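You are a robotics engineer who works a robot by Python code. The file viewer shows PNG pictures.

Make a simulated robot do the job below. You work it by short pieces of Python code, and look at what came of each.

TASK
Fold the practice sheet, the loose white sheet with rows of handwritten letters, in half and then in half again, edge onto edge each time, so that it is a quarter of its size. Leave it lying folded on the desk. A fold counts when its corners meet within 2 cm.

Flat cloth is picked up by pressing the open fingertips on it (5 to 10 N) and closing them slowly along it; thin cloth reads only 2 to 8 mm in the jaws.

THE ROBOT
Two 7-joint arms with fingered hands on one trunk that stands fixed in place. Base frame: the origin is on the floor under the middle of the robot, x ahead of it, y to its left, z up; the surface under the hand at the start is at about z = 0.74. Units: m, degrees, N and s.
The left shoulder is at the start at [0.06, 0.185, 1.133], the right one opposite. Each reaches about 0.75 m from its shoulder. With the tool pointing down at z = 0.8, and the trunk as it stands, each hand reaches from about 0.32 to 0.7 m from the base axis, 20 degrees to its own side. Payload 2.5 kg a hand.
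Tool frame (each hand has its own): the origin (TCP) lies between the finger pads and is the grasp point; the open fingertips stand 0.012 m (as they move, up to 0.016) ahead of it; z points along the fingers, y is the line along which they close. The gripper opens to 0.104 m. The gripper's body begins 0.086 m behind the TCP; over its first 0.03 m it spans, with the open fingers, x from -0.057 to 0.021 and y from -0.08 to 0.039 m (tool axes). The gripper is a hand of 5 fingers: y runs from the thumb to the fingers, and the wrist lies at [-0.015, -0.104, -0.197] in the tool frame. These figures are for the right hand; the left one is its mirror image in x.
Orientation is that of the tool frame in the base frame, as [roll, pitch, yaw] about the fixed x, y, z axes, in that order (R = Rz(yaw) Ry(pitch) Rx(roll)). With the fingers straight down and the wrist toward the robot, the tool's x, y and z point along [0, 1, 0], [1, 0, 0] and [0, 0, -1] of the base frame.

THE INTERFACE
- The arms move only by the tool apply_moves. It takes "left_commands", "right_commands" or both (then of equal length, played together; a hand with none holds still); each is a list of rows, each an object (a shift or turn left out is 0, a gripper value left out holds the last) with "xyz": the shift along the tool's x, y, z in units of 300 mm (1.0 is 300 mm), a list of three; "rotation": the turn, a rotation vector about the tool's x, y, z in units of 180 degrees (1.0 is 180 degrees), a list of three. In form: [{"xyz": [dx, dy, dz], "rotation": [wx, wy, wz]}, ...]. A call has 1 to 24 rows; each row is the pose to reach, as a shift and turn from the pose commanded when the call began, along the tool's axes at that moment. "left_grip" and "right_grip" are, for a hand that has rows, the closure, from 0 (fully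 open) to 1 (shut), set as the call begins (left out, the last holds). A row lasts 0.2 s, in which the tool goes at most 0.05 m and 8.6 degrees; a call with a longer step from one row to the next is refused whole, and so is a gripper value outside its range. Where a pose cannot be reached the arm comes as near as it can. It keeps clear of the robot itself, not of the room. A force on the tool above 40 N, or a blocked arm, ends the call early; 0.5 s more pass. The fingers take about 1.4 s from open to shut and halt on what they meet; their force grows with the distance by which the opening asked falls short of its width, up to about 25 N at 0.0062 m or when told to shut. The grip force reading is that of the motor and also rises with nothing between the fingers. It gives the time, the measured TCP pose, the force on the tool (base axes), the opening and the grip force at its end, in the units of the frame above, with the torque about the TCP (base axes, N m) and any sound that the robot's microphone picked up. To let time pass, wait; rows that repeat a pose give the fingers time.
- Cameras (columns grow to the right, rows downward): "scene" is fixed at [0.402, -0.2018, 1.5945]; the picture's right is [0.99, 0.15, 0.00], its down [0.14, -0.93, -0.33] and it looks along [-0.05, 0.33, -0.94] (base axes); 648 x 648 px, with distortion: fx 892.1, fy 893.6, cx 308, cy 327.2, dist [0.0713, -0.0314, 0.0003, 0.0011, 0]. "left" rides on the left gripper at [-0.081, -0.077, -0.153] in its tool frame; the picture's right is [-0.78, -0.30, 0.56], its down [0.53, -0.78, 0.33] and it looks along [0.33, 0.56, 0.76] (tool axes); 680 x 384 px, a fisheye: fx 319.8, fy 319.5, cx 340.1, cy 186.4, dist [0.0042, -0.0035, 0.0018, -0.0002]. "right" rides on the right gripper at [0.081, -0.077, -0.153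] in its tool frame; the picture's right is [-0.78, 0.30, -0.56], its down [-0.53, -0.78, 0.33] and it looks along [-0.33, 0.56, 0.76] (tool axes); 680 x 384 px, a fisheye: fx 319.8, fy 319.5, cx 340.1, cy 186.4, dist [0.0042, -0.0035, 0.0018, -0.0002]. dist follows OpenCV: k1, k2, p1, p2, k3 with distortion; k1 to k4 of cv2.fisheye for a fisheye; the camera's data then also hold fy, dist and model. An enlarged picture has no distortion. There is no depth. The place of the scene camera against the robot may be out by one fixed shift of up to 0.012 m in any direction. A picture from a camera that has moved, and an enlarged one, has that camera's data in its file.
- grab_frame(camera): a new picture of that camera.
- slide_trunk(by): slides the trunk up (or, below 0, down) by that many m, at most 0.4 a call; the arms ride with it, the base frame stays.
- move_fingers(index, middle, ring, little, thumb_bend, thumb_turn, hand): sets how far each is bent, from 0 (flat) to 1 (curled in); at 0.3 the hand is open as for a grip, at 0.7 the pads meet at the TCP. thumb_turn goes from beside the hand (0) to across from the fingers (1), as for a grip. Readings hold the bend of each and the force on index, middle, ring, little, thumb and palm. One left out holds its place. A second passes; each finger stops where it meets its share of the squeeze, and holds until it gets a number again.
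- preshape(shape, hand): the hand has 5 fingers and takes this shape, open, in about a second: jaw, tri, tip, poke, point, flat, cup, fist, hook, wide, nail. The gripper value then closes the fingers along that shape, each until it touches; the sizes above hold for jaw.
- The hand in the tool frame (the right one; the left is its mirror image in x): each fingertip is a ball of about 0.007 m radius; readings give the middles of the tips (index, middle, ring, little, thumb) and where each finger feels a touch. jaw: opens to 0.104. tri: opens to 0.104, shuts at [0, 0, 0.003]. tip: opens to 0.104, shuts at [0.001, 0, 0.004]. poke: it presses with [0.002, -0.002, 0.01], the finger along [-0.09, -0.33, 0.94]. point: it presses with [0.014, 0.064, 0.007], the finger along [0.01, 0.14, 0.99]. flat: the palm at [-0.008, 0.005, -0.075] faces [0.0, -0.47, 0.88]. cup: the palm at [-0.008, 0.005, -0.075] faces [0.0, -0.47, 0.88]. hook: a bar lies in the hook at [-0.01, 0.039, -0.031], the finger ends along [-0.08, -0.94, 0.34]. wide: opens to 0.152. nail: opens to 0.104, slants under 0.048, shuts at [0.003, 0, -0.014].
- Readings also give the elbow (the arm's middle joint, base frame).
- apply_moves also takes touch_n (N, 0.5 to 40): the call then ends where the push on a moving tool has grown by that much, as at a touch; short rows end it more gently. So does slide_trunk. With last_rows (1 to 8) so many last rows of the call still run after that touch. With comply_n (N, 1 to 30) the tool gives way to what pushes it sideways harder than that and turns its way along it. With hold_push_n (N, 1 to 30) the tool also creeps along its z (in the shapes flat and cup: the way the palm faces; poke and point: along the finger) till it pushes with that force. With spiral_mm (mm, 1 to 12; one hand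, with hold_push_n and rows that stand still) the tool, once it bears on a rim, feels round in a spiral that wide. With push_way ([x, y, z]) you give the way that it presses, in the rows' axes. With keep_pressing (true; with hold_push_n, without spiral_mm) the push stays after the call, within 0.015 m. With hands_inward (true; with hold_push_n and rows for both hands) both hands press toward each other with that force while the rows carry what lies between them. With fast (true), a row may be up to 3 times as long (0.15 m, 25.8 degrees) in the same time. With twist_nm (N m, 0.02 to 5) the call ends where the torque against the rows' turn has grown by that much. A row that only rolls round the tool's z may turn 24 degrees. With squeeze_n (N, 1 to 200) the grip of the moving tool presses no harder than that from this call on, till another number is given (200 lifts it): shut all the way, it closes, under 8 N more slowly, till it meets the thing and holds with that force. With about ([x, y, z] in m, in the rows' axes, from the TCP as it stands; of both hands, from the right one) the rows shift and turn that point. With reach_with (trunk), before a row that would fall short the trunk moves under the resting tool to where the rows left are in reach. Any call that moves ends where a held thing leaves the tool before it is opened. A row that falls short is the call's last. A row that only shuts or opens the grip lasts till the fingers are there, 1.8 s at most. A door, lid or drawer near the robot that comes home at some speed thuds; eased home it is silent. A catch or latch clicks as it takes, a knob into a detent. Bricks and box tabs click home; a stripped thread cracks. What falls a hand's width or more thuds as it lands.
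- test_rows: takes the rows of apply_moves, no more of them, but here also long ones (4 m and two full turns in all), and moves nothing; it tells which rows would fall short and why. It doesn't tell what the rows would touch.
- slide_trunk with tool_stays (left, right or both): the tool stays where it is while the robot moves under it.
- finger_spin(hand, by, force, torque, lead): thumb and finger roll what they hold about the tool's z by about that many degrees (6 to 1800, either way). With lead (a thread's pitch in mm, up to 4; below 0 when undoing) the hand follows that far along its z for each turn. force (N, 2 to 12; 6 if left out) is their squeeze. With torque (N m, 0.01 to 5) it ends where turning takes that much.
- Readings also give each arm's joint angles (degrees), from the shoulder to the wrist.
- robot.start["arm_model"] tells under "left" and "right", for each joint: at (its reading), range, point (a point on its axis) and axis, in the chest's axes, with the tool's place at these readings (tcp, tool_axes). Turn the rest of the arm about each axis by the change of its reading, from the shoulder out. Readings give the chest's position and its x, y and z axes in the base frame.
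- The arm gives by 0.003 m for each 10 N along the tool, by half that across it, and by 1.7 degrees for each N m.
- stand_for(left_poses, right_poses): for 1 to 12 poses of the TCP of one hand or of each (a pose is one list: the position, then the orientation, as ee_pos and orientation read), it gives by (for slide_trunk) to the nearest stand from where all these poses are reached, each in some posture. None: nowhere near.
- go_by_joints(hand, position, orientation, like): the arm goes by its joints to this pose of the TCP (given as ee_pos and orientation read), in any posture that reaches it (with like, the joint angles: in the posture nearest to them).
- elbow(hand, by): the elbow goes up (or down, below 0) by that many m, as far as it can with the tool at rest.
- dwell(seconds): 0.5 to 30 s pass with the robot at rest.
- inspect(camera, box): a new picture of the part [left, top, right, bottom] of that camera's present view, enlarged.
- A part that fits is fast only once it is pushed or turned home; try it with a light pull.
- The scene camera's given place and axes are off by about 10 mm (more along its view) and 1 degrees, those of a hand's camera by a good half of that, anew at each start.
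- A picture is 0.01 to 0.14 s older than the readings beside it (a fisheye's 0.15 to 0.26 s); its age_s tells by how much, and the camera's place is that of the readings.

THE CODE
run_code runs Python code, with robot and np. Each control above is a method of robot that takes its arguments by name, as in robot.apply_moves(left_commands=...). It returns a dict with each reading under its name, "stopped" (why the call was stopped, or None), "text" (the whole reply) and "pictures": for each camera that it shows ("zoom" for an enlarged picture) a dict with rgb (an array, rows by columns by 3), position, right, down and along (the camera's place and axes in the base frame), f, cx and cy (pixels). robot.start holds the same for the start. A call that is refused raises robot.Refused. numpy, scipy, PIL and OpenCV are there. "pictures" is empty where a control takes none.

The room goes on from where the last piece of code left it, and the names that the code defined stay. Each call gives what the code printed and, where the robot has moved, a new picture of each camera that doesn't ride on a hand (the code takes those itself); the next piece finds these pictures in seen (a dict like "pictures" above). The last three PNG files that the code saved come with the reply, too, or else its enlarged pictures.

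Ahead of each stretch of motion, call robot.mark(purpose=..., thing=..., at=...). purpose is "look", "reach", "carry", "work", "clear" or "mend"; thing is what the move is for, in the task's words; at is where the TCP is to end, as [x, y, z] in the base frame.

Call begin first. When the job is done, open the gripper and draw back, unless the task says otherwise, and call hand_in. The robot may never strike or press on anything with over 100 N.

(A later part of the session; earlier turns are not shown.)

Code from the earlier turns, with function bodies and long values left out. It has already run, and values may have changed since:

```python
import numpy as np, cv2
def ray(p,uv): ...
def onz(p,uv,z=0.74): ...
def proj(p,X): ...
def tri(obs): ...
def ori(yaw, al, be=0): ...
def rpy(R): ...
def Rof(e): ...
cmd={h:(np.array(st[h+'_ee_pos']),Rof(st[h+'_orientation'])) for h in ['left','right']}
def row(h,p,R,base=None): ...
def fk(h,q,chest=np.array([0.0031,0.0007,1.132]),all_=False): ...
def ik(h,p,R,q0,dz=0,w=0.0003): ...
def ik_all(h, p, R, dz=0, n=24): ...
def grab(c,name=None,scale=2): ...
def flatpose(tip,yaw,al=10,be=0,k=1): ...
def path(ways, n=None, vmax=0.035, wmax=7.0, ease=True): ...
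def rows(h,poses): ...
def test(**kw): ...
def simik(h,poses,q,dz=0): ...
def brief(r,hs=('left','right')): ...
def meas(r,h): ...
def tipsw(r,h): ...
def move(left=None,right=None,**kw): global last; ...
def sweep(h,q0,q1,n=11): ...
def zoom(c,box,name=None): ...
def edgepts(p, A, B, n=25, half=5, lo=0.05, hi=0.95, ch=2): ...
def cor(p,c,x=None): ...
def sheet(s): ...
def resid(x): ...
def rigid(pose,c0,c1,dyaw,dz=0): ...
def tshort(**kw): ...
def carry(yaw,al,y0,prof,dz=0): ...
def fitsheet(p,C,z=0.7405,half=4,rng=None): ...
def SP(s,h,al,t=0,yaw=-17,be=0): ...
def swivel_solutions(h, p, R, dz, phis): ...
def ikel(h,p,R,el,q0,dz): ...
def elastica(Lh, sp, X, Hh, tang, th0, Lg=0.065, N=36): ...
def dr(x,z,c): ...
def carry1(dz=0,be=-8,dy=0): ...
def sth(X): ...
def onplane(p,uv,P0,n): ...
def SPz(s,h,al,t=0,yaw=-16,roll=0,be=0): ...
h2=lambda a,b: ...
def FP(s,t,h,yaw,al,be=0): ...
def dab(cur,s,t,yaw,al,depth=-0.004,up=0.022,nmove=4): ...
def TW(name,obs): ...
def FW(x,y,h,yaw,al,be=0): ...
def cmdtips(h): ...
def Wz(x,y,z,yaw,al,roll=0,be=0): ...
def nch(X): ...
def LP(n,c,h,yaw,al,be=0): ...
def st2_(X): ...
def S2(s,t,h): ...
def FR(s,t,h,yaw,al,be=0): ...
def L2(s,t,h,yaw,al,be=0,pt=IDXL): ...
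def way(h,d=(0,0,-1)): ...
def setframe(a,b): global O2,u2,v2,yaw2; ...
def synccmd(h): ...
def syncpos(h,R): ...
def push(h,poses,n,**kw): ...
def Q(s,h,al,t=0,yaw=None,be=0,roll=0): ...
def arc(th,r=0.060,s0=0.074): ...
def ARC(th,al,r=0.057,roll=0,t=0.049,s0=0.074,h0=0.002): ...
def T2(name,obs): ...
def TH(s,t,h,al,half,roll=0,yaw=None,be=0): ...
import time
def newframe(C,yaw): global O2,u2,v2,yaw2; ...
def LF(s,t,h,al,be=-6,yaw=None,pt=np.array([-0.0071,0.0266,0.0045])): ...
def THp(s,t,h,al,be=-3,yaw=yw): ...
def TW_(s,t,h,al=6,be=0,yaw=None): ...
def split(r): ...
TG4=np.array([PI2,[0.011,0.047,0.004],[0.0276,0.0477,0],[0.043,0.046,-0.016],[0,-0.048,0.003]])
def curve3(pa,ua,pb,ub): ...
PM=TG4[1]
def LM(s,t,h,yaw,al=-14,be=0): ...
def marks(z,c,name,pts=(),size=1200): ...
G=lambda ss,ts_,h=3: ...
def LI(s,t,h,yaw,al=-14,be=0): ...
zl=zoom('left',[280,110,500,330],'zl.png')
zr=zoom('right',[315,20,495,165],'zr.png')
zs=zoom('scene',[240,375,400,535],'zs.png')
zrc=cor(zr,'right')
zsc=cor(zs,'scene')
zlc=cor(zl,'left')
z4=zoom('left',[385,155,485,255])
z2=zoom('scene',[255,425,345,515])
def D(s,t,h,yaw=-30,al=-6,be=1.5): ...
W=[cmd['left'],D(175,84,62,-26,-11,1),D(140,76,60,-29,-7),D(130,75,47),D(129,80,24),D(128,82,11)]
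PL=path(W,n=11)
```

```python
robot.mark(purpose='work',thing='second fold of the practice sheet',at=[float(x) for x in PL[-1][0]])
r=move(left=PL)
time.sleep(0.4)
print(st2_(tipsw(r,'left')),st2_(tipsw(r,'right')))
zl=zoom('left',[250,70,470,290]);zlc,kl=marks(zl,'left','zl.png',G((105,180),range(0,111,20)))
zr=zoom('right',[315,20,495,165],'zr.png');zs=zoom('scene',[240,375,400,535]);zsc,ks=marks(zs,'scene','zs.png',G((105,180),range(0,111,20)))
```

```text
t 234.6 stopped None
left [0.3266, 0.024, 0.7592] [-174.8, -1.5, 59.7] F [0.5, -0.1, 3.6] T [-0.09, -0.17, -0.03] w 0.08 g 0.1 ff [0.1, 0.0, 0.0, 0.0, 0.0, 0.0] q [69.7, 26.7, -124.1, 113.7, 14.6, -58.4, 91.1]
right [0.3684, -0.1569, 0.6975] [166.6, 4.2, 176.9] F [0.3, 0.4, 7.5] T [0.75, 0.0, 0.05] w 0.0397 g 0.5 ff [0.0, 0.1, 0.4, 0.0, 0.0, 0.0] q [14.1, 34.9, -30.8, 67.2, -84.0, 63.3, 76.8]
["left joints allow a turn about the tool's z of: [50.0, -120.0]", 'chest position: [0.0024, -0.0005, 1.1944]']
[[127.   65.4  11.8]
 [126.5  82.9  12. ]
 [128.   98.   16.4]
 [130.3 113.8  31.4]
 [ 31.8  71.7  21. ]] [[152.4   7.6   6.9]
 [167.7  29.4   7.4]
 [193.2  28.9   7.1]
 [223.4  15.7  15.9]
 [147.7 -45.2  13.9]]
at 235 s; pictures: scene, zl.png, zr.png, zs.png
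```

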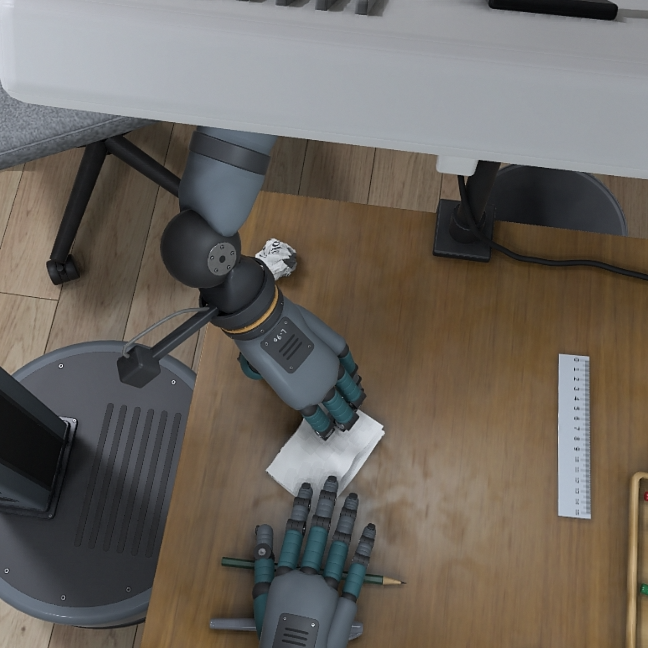

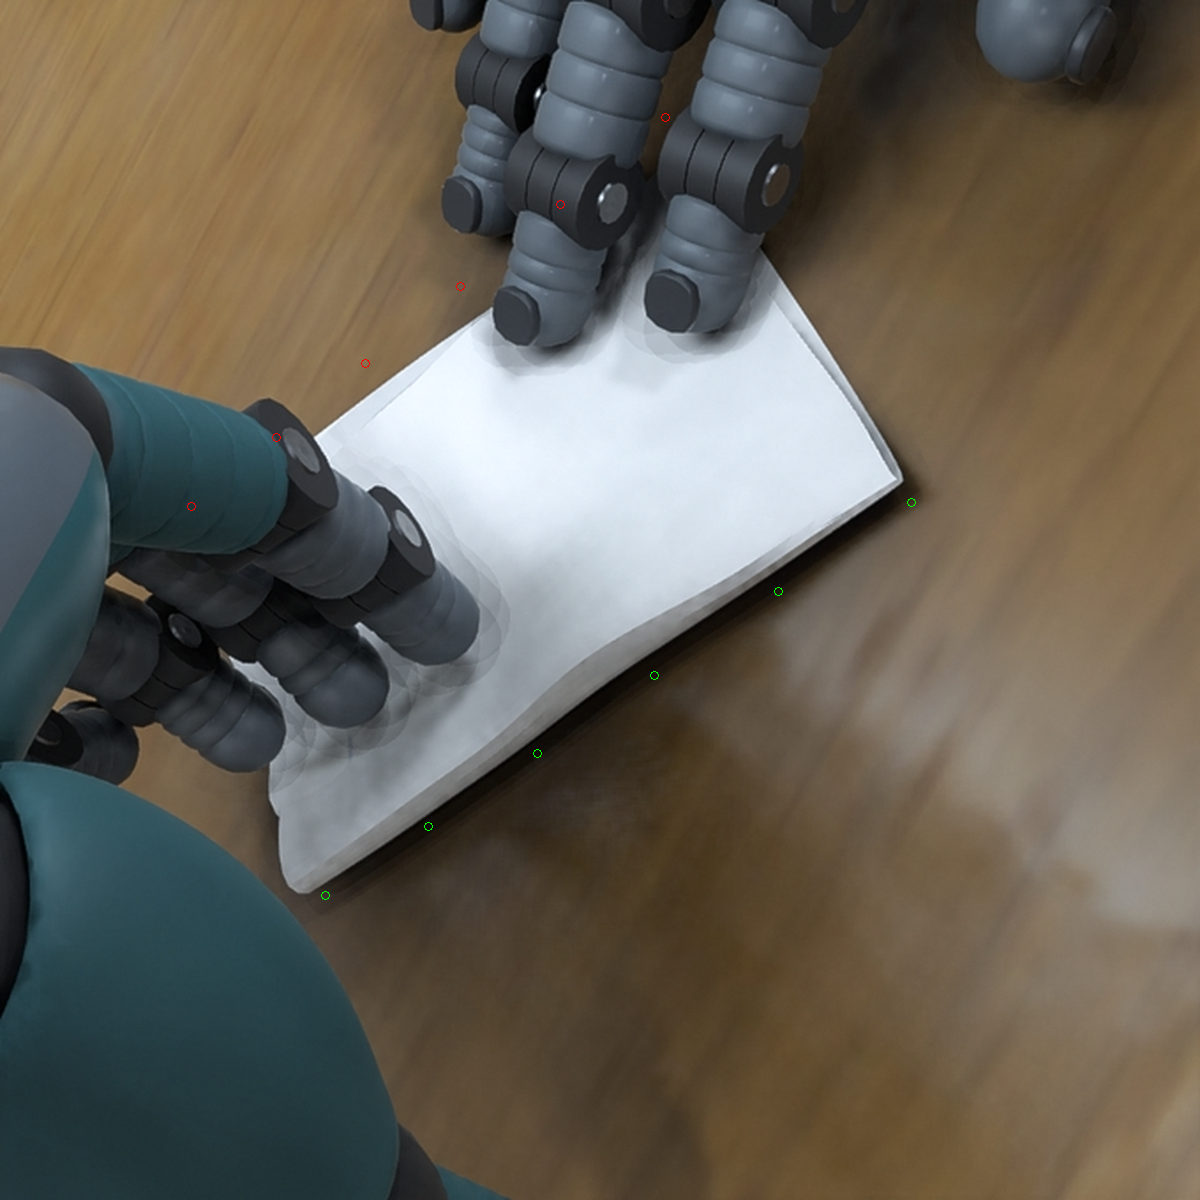

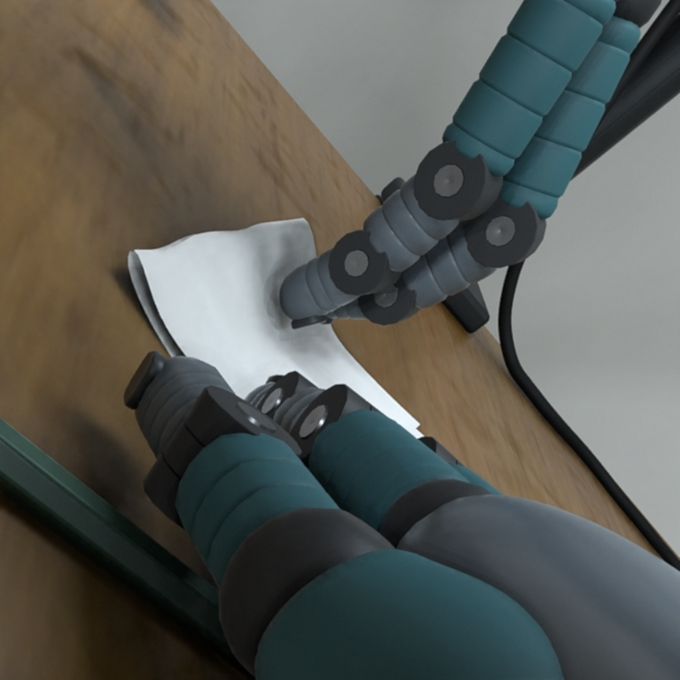

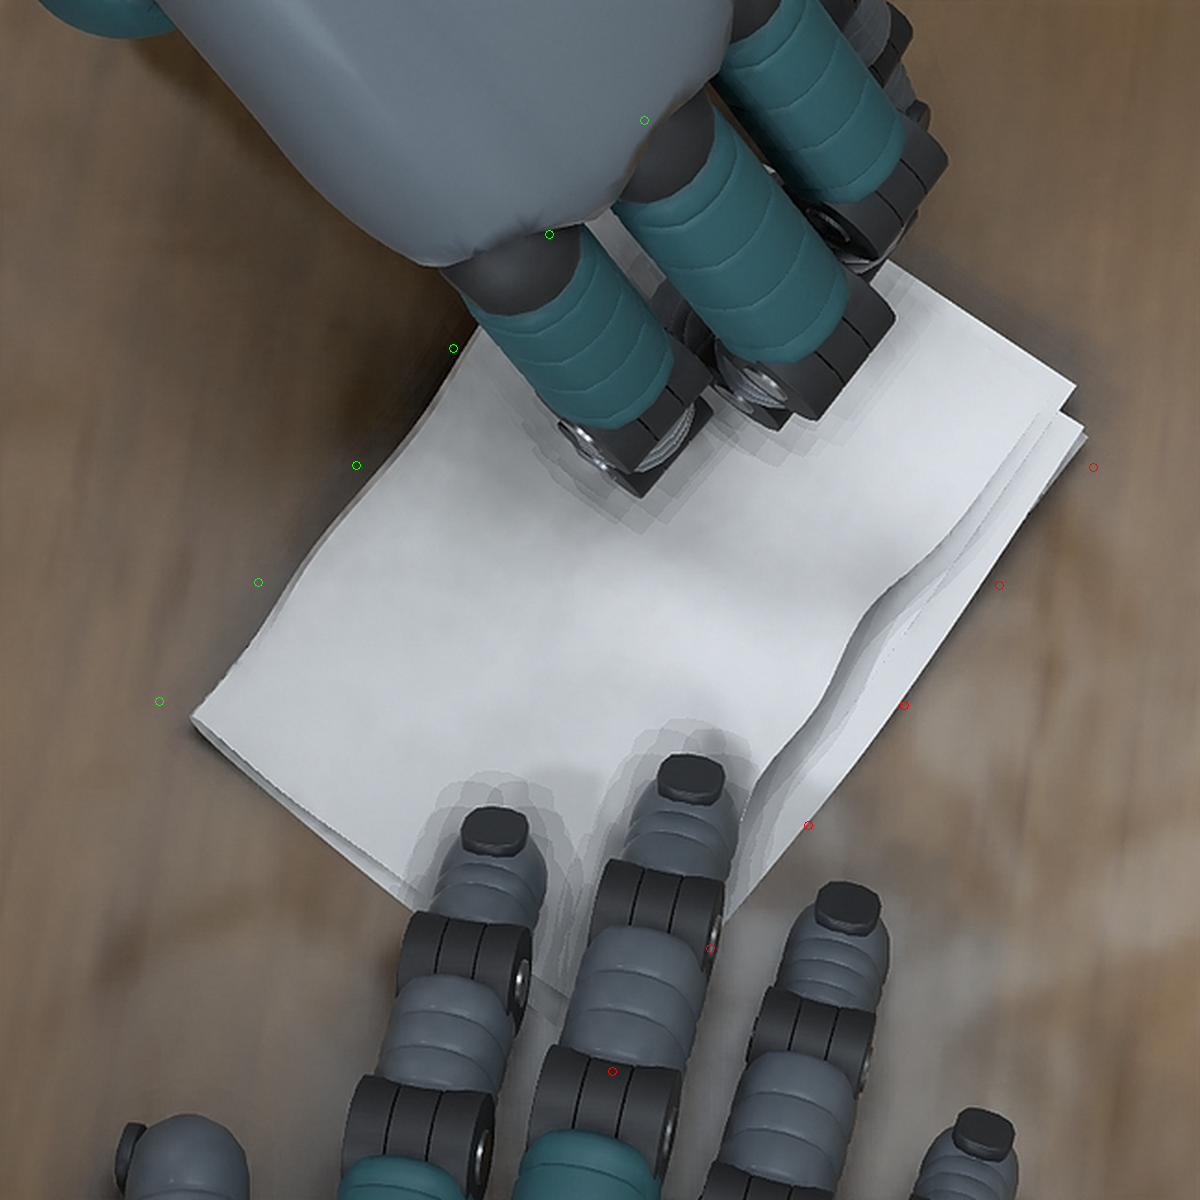

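```python
P1=D(132,81.5,10)
P2=D(112,90,7.5)
robot.mark(purpose='work',thing='second fold of the practice sheet',at=[float(x) for x in P2[0]])
r=move(left=path([cmd['left'],P1],n=2,ease=False)+[P1])
print(st2_(tipsw(r,'left')))
zs=zoom('scene',[240,375,400,535]);zsc,ks=marks(zs,'scene','zs0.png',G((105,180),range(0,111,20)),size=900)
W=[P1,D(132,82,22),D(128,84,34),D(116,88,36)]
r=move(left=path(W,n=5))
time.sleep(0.4)
print(st2_(tipsw(r,'left')))
zl=zoom('left',[250,70,470,290]);zlc,kl=marks(zl,'left','zl.png',G((105,180),range(0,111,20)))
zr=zoom('right',[315,20,495,165],'zr.png');zrc=cor(zr,'right');zs=zoom('scene',[240,375,400,535]);zsc,ks=marks(zs,'scene','zs.png',G((105,180),range(0,111,20)))
```

```text
t 235.6 stopped None
left [0.3296, 0.0222, 0.7587] [-174.8, -1.3, 59.9] F [-0.9, 0.4, 4.1] T [-0.08, -0.12, -0.03] w 0.0822 g 0.1 ff [0.0, 0.0, 0.1, 0.0, 0.0, 0.0] q [69.7, 26.4, -123.9, 113.0, 15.1, -58.0, 90.9]
right [0.3685, -0.1569, 0.6975] [166.6, 4.2, 176.9] F [-0.8, -1.0, 6.7] T [0.77, -0.02, 0.09] w 0.0398 g 0.0 ff [0.0, 0.1, 0.4, 0.1, 0.1, 0.1] q [14.2, 34.8, -30.8, 67.1, -83.9, 63.4, 76.7]
["left joints allow a turn about the tool's z of: [50.0, -120.0]", 'chest position: [0.0024, -0.0005, 1.1943]']
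[[129.4  65.9  10.4]
 [129.9  83.   11.4]
 [131.4  98.1  15.8]
 [133.6 113.9  30.8]
 [ 35.3  71.5  20.5]]
t 237.0 stopped None
left [0.3205, 0.0361, 0.7829] [-174.6, -1.4, 59.9] F [-0.4, -0.2, 0.3] T [-0.04, 0.03, -0.02] w 0.0805 g 0.0 ff [0.1, 0.0, 0.0, 0.0, 0.0, 0.1] q [73.1, 30.2, -124.7, 120.1, 15.9, -60.4, 90.9]
right [0.3684, -0.1571, 0.6972] [166.6, 4.2, 176.9] F [-1.3, -0.2, 7.9] T [0.77, -0.01, 0.06] w 0.0397 g 0.6 ff [0.0, 0.0, 0.5, 0.1, 0.0, 0.0] q [14.2, 34.5, -30.8, 66.2, -83.8, 63.3, 75.9]
["left joints allow a turn about the tool's z of: [50.0, -110.0]", 'chest position: [0.0029, -0.0012, 1.197]']
[[115.7  72.5  35. ]
 [116.   89.4  35.4]
 [116.5 105.5  39.9]
 [118.8 121.4  54.9]
 [ 20.5  78.9  44.9]]
at 237 s; pictures: scene, zl.png, zr.png, zs.png
```

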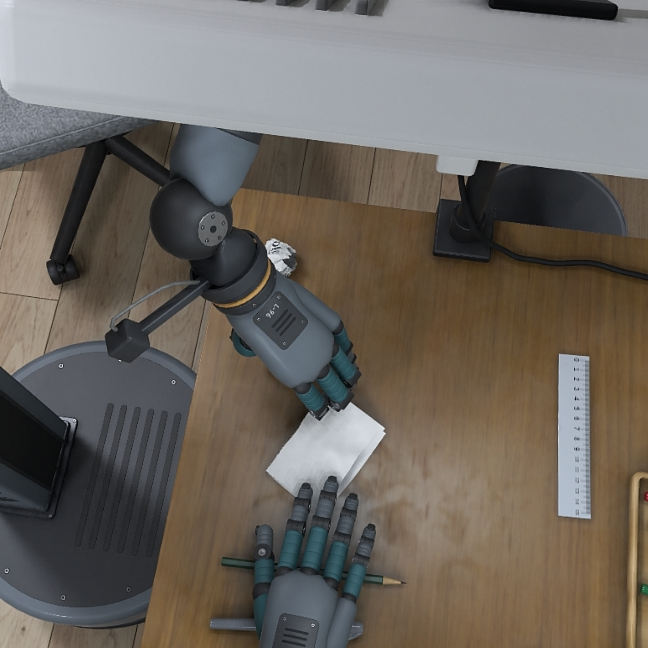

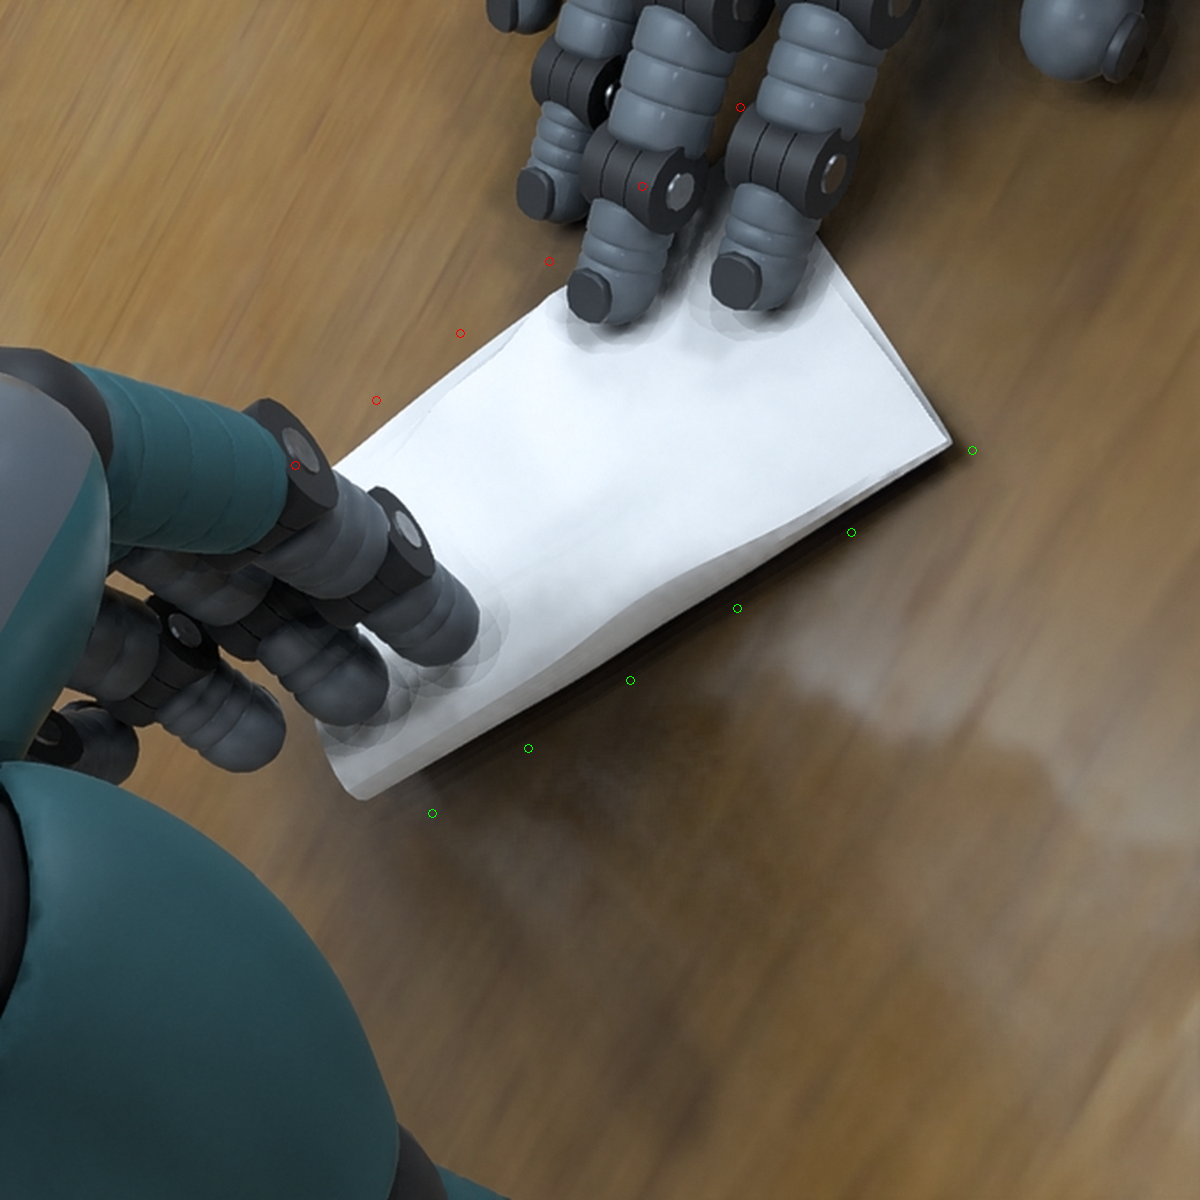

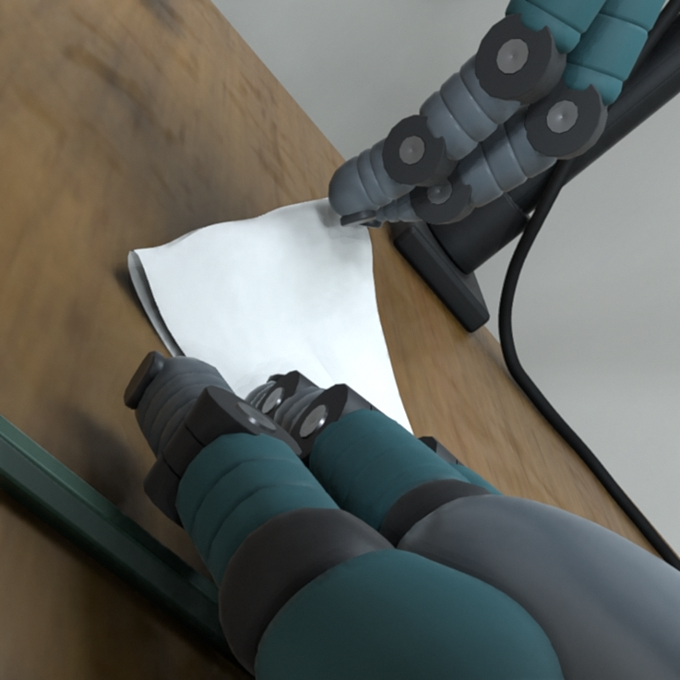

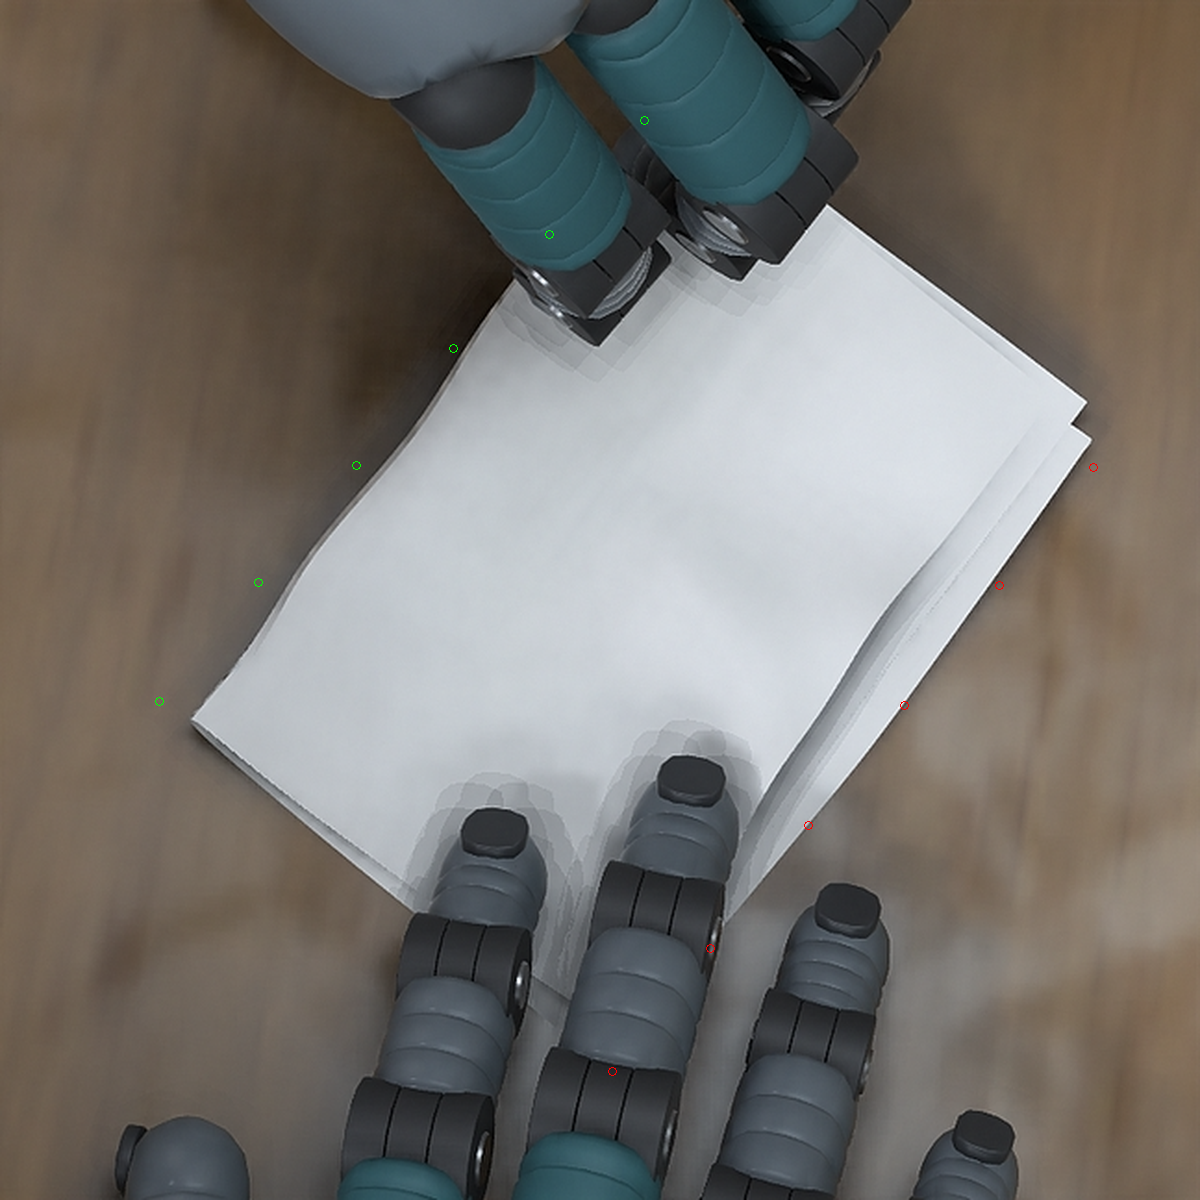

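```python
W=[cmd['left'],D(113,89,29),D(113,91,19),D(114,92,9)]
robot.mark(purpose='work',thing='second fold of the practice sheet',at=[float(x) for x in W[-1][0]])
r=move(left=path(W,n=5))
r=push('left',[W[-1]]*4,10)
time.sleep(0.3)
print(st2_(tipsw(r,'left')),st2_(cmdtips('left')))
def look(lb=[250,70,470,290]):
    global zl,zr,zs,zlc,zrc,zsc,kl,ks
    zl=zoom('left',lb);zlc,kl=marks(zl,'left','zl.png',G((105,180),range(0,111,20)))
    zr=zoom('right',[315,20,495,165],'zr.png');zrc=cor(zr,'right');zs=zoom('scene',[240,375,400,535]);zsc,ks=marks(zs,'scene','zs.png',G((105,180),range(0,111,20)))
look()
```

```text
t 238.4 stopped None
left [0.3208, 0.0362, 0.7606] [-175.6, -1.6, 59.9] F [-0.6, 0.6, 9.6] T [-0.14, -0.37, 0.03] w 0.0787 g 0.1 ff [0.0, 0.0, 0.0, 0.1, 0.1, 0.0] q [70.2, 29.5, -126.4, 116.2, 10.9, -58.2, 93.2]
right [0.3681, -0.1571, 0.6971] [166.6, 4.1, 176.9] F [-0.2, 0.3, 7.5] T [0.76, -0.02, 0.09] w 0.0398 g 0.2 ff [0.0, 0.0, 0.5, 0.0, 0.1, 0.0] q [14.3, 34.5, -30.8, 66.3, -83.8, 63.4, 76.2]
["left joints allow a turn about the tool's z of: [50.0, -120.0]", 'chest position: [0.002, -0.0008, 1.1959]']
t 239.7 stopped None
left [0.321, 0.0397, 0.7592] [-173.8, -1.0, 60.0] F [-1.8, -0.6, 9.5] T [-0.2, -0.34, -0.04] w 0.0822 g 0.1 ff [0.0, 0.0, 0.0, 0.1, 0.0, 0.0] q [71.0, 29.3, -126.4, 115.5, 14.0, -56.9, 92.1]
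right [0.3685, -0.1569, 0.697] [166.6, 4.2, 176.9] F [-1.0, -0.4, 7.3] T [0.73, -0.06, 0.05] w 0.0397 g 0.4 ff [0.0, 0.0, 0.5, 0.1, 0.1, 0.0] q [14.4, 34.4, -30.9, 66.1, -83.8, 63.4, 76.1]
["left joints allow a turn about the tool's z of: [40.0, -120.0]", 'chest position: [0.0018, -0.0009, 1.1958]']
[[115.   74.9  11.4]
 [114.8  92.9  11.1]
 [115.  109.   15.3]
 [117.5 124.9  30.2]
 [ 19.1  82.2  21.8]] [[113.   74.9   5.8]
 [112.8  93.3   5.8]
 [112.7 109.4  10.8]
 [116.1 125.3  25.8]
 [ 17.6  81.9  18.8]]
at 240 s; pictures: scene, zl.png, zr.png, zs.png
```

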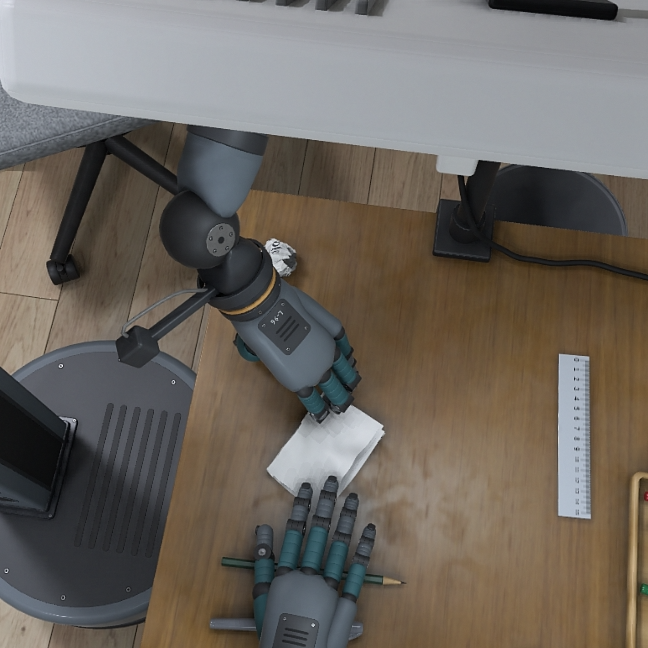

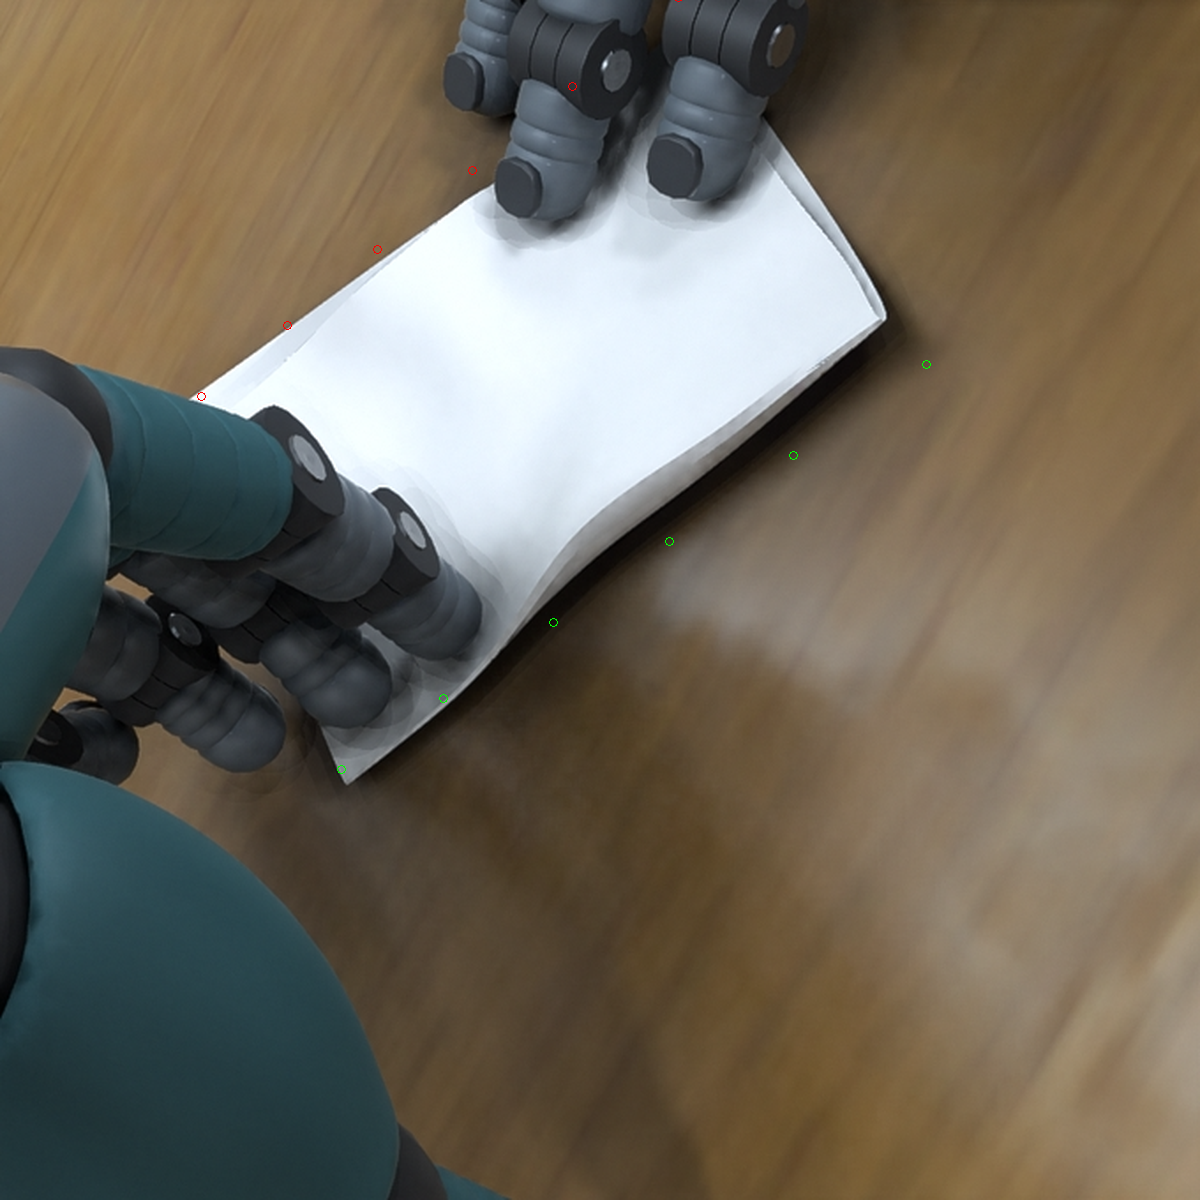

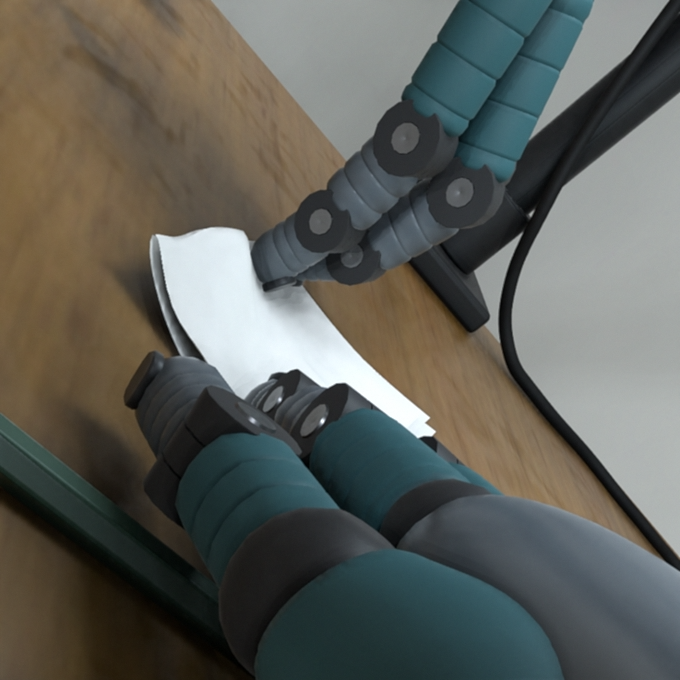

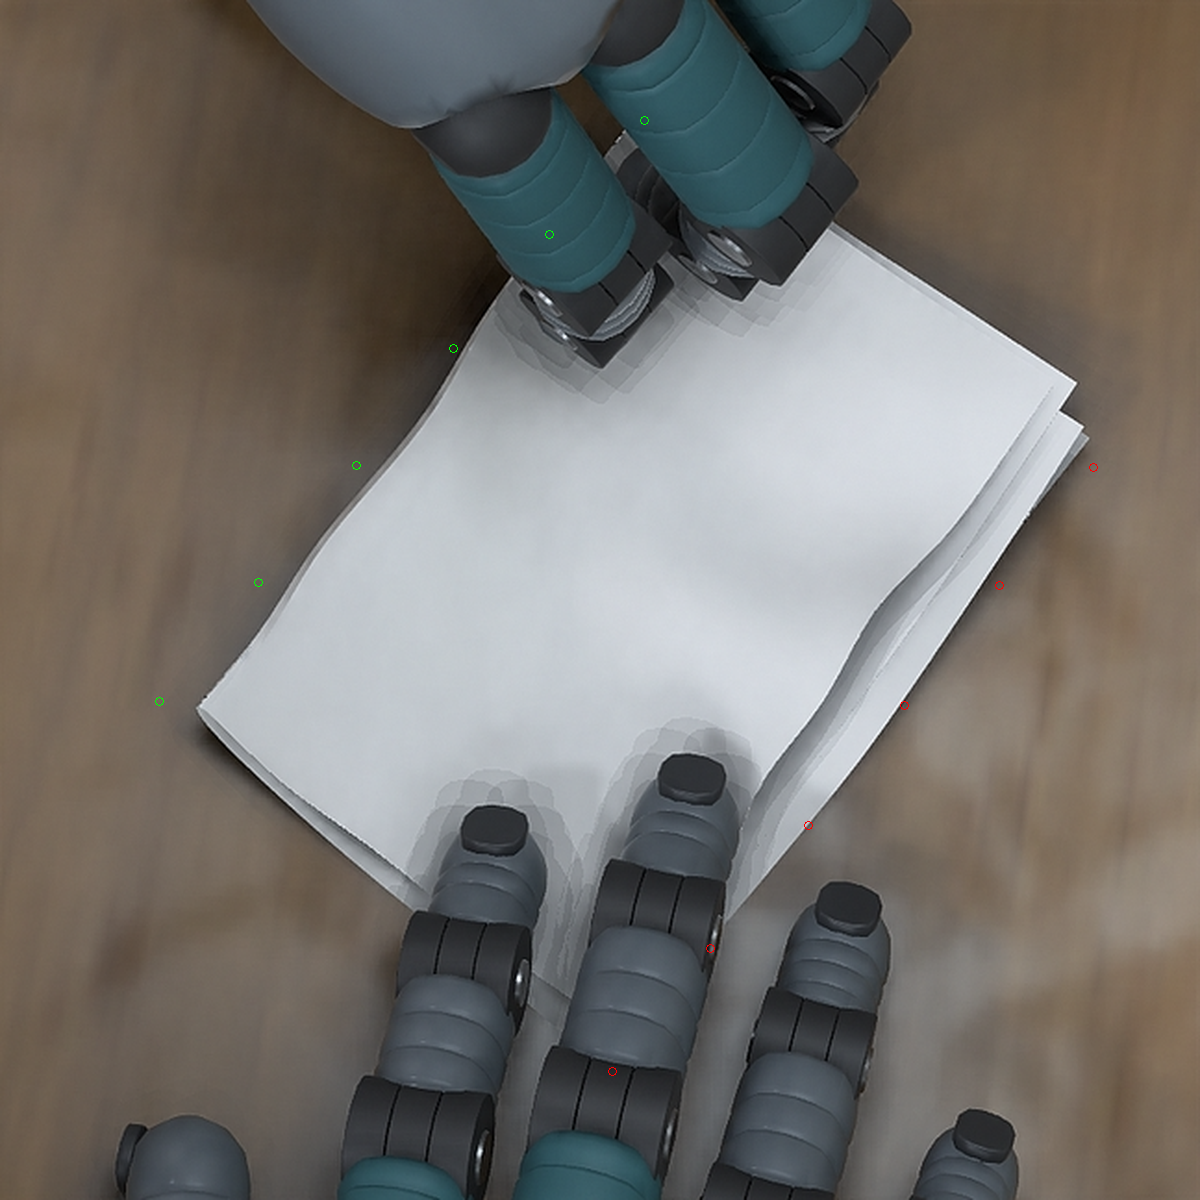

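```python
def dab(s,t,N=10,top=31,frm=None,s0=None):
    c=st2_(cmd['left'][0]+cmd['left'][1]@PM)[0]
    s0=s if s0 is None else s0
    W=[cmd['left'],D(c[0]+0.5,c[1],19),D((c[0]+s0)/2,0.75*c[1]+0.25*t,top),D(s0,0.15*c[1]+0.85*t,top),D(s0,t,21),D(s,t,9)]
    PL=path(W,n=9)
    ts=tshort(left=PL)
    if not ts.startswith('every'): print(ts);return
    robot.mark(purpose='work',thing='second fold of the practice sheet',at=[float(x) for x in W[-1][0]])
    r=move(left=PL)
    if r['stopped']: return r
    r=push('left',[W[-1]]*2,N)
    time.sleep(0.3);print(st2_(tipsw(r,'left'))[:2],st2_(cmdtips('left'))[:2]);return r
r=dab(113,59,s0=112.5)
look()
```

```text
t 242.0 stopped None
left [0.3052, 0.0087, 0.7603] [-173.5, -1.4, 60.3] F [-1.3, 1.1, 6.8] T [-0.13, -0.25, 0.04] w 0.0793 g 0.1 ff [0.0, 0.1, 0.0, 0.0, 0.0, 0.1] q [68.5, 23.2, -124.5, 115.3, 15.4, -63.1, 93.7]
right [0.3689, -0.1557, 0.6974] [166.7, 4.2, 176.9] F [0.1, -0.6, 7.4] T [0.77, -0.02, 0.05] w 0.0398 g 0.5 ff [0.0, 0.0, 0.7, 0.1, 0.0, 0.1] q [14.4, 34.4, -30.9, 66.0, -83.8, 63.4, 75.9]
["left joints allow a turn about the tool's z of: [50.0, -120.0]", 'chest position: [0.002, -0.0004, 1.1968]']
t 242.9 stopped None
left [0.3033, 0.0113, 0.7573] [-174.3, -1.4, 59.6] F [0.0, 0.4, 7.8] T [-0.17, -0.35, 0.05] w 0.0818 g 0.1 ff [0.0, 0.0, 0.0, 0.0, 0.0, 0.1] q [67.6, 23.9, -125.0, 115.6, 12.9, -63.1, 94.2]
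right [0.3689, -0.1557, 0.6974] [166.7, 4.2, 176.9] F [-1.1, 0.2, 6.3] T [0.77, -0.06, 0.08] w 0.0397 g 0.1 ff [0.0, 0.0, 0.5, 0.1, 0.0, 0.0] q [14.4, 34.4, -30.9, 65.9, -83.8, 63.4, 75.9]
["left joints allow a turn about the tool's z of: [50.0, -120.0]", 'chest position: [0.0021, -0.0005, 1.1968]']
[[113.   42.3   9.5]
 [112.2  60.    9.9]] [[111.   42.5   4.8]
 [110.4  59.5   5.8]]
at 243 s; pictures: scene, zl.png, zr.png, zs.png
```

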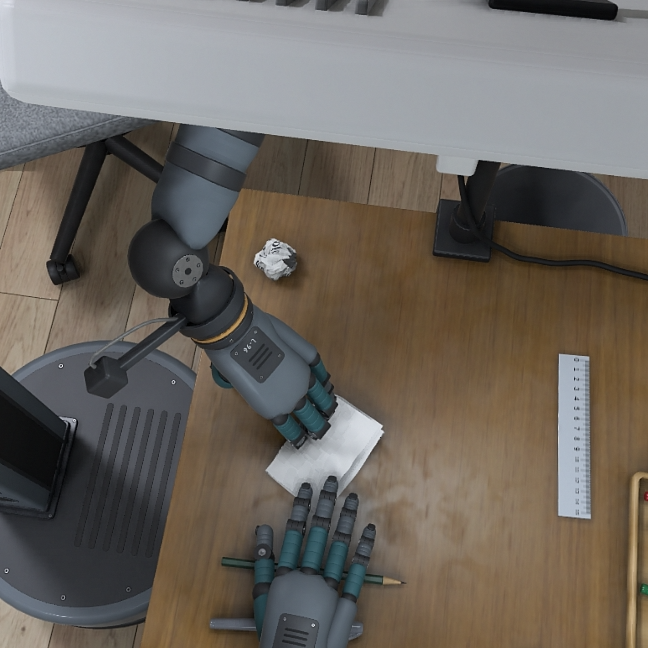

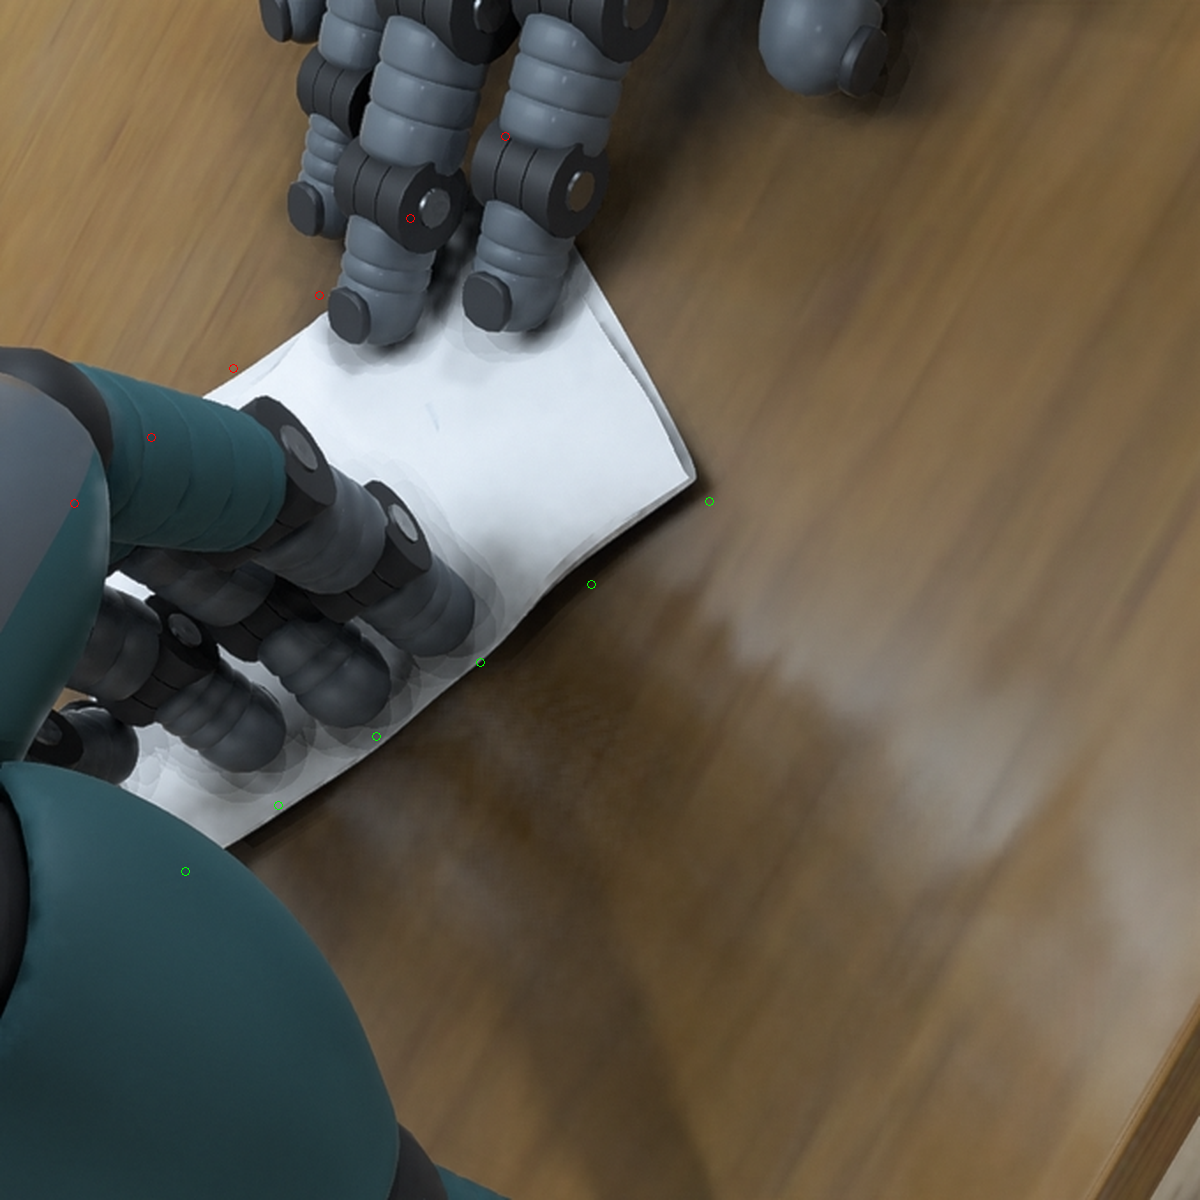

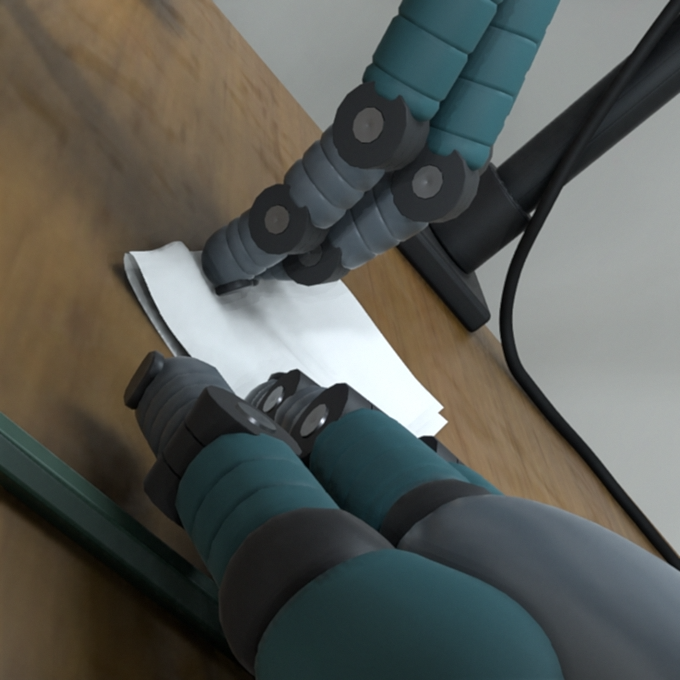

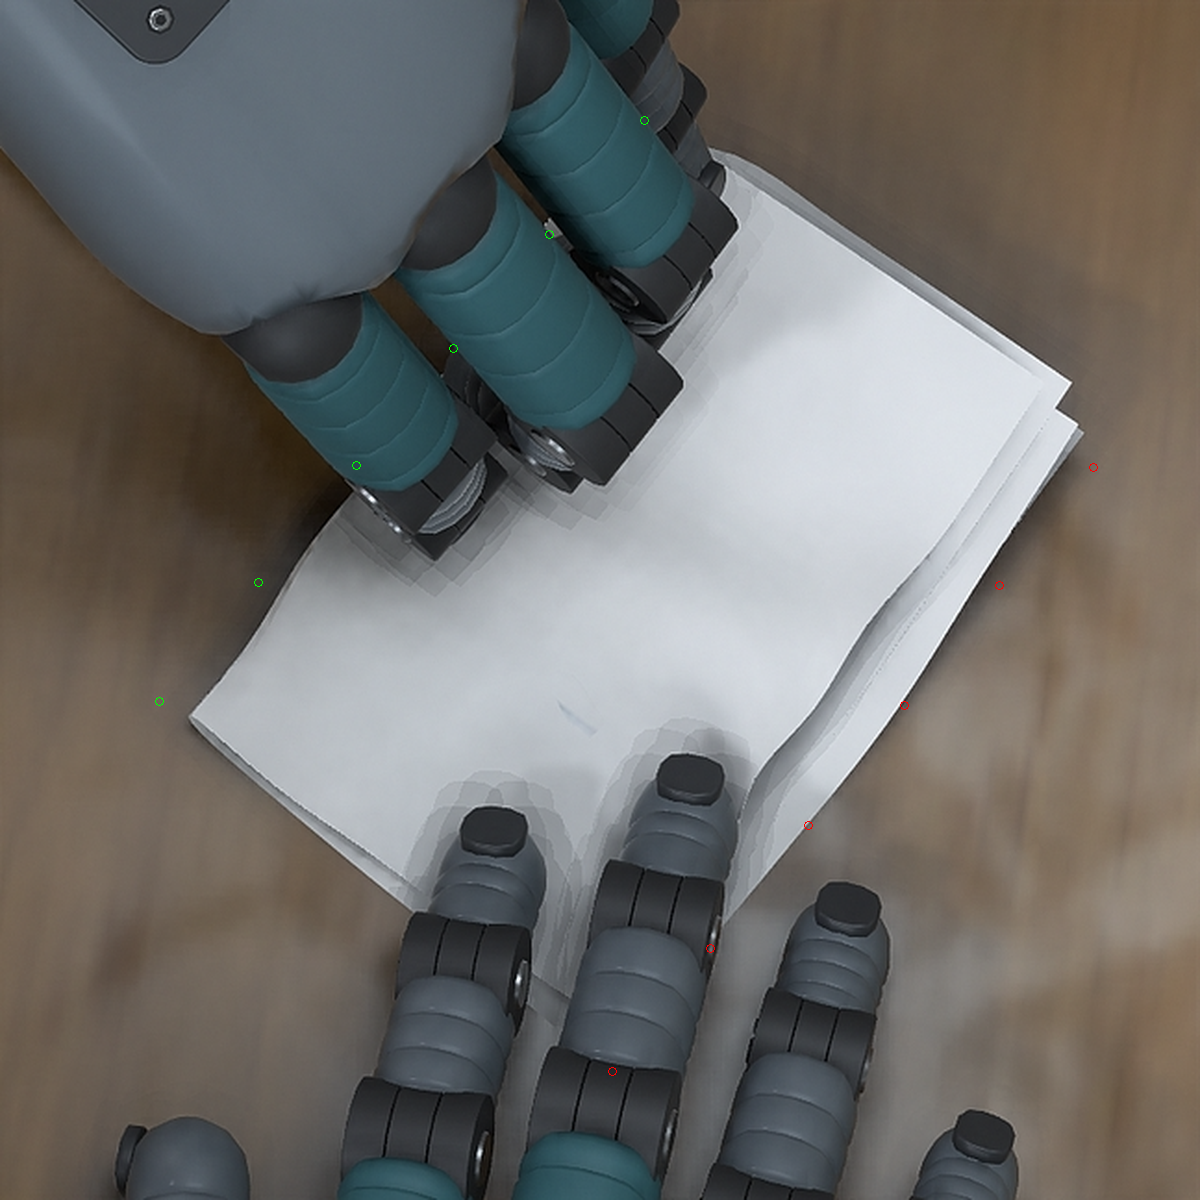

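```python
r=dab(114,24,N=12,top=28)
look()
```

```text
t 245.1 stopped None
left [0.2868, -0.0202, 0.7589] [-173.6, -1.4, 59.8] F [0.0, 1.4, 3.6] T [-0.06, -0.1, 0.07] w 0.0808 g 0.1 ff [0.0, 0.0, 0.0, 0.0, 0.0, 0.0] q [65.5, 17.1, -123.2, 114.2, 15.5, -68.2, 95.2]
right [0.369, -0.1558, 0.6974] [166.7, 4.2, 176.9] F [-0.3, -0.4, 7.3] T [0.73, -0.01, 0.1] w 0.0397 g 0.7 ff [0.0, 0.0, 0.5, 0.0, 0.1, 0.0] q [14.3, 34.5, -30.9, 66.1, -83.8, 63.3, 75.9]
["left joints allow a turn about the tool's z of: [60.0, -110.0]", 'chest position: [0.0025, -0.0007, 1.1969]']
t 246.0 stopped None
left [0.2878, -0.0209, 0.7567] [-174.3, -1.5, 59.9] F [-0.9, 2.8, 8.2] T [-0.11, -0.35, 0.07] w 0.0783 g 0.2 ff [0.0, 0.1, 0.1, 0.1, 0.0, 0.0] q [64.9, 17.0, -123.3, 113.7, 14.3, -68.3, 95.6]
right [0.3689, -0.1558, 0.6974] [166.7, 4.2, 176.9] F [-1.8, -1.2, 7.2] T [0.76, -0.01, 0.08] w 0.0398 g 0.3 ff [0.0, 0.0, 0.5, 0.1, 0.0, 0.0] q [14.4, 34.4, -30.9, 65.9, -83.8, 63.4, 75.8]
["left joints allow a turn about the tool's z of: [60.0, -110.0]", 'chest position: [0.0019, -0.0003, 1.1969]']
[[114.4   6.4   8.2]
 [114.2  23.3  10.2]] [[112.4   6.3   4.8]
 [112.6  23.8   5.8]]
at 246 s; pictures: scene, zl.png, zr.png, zs.png
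```

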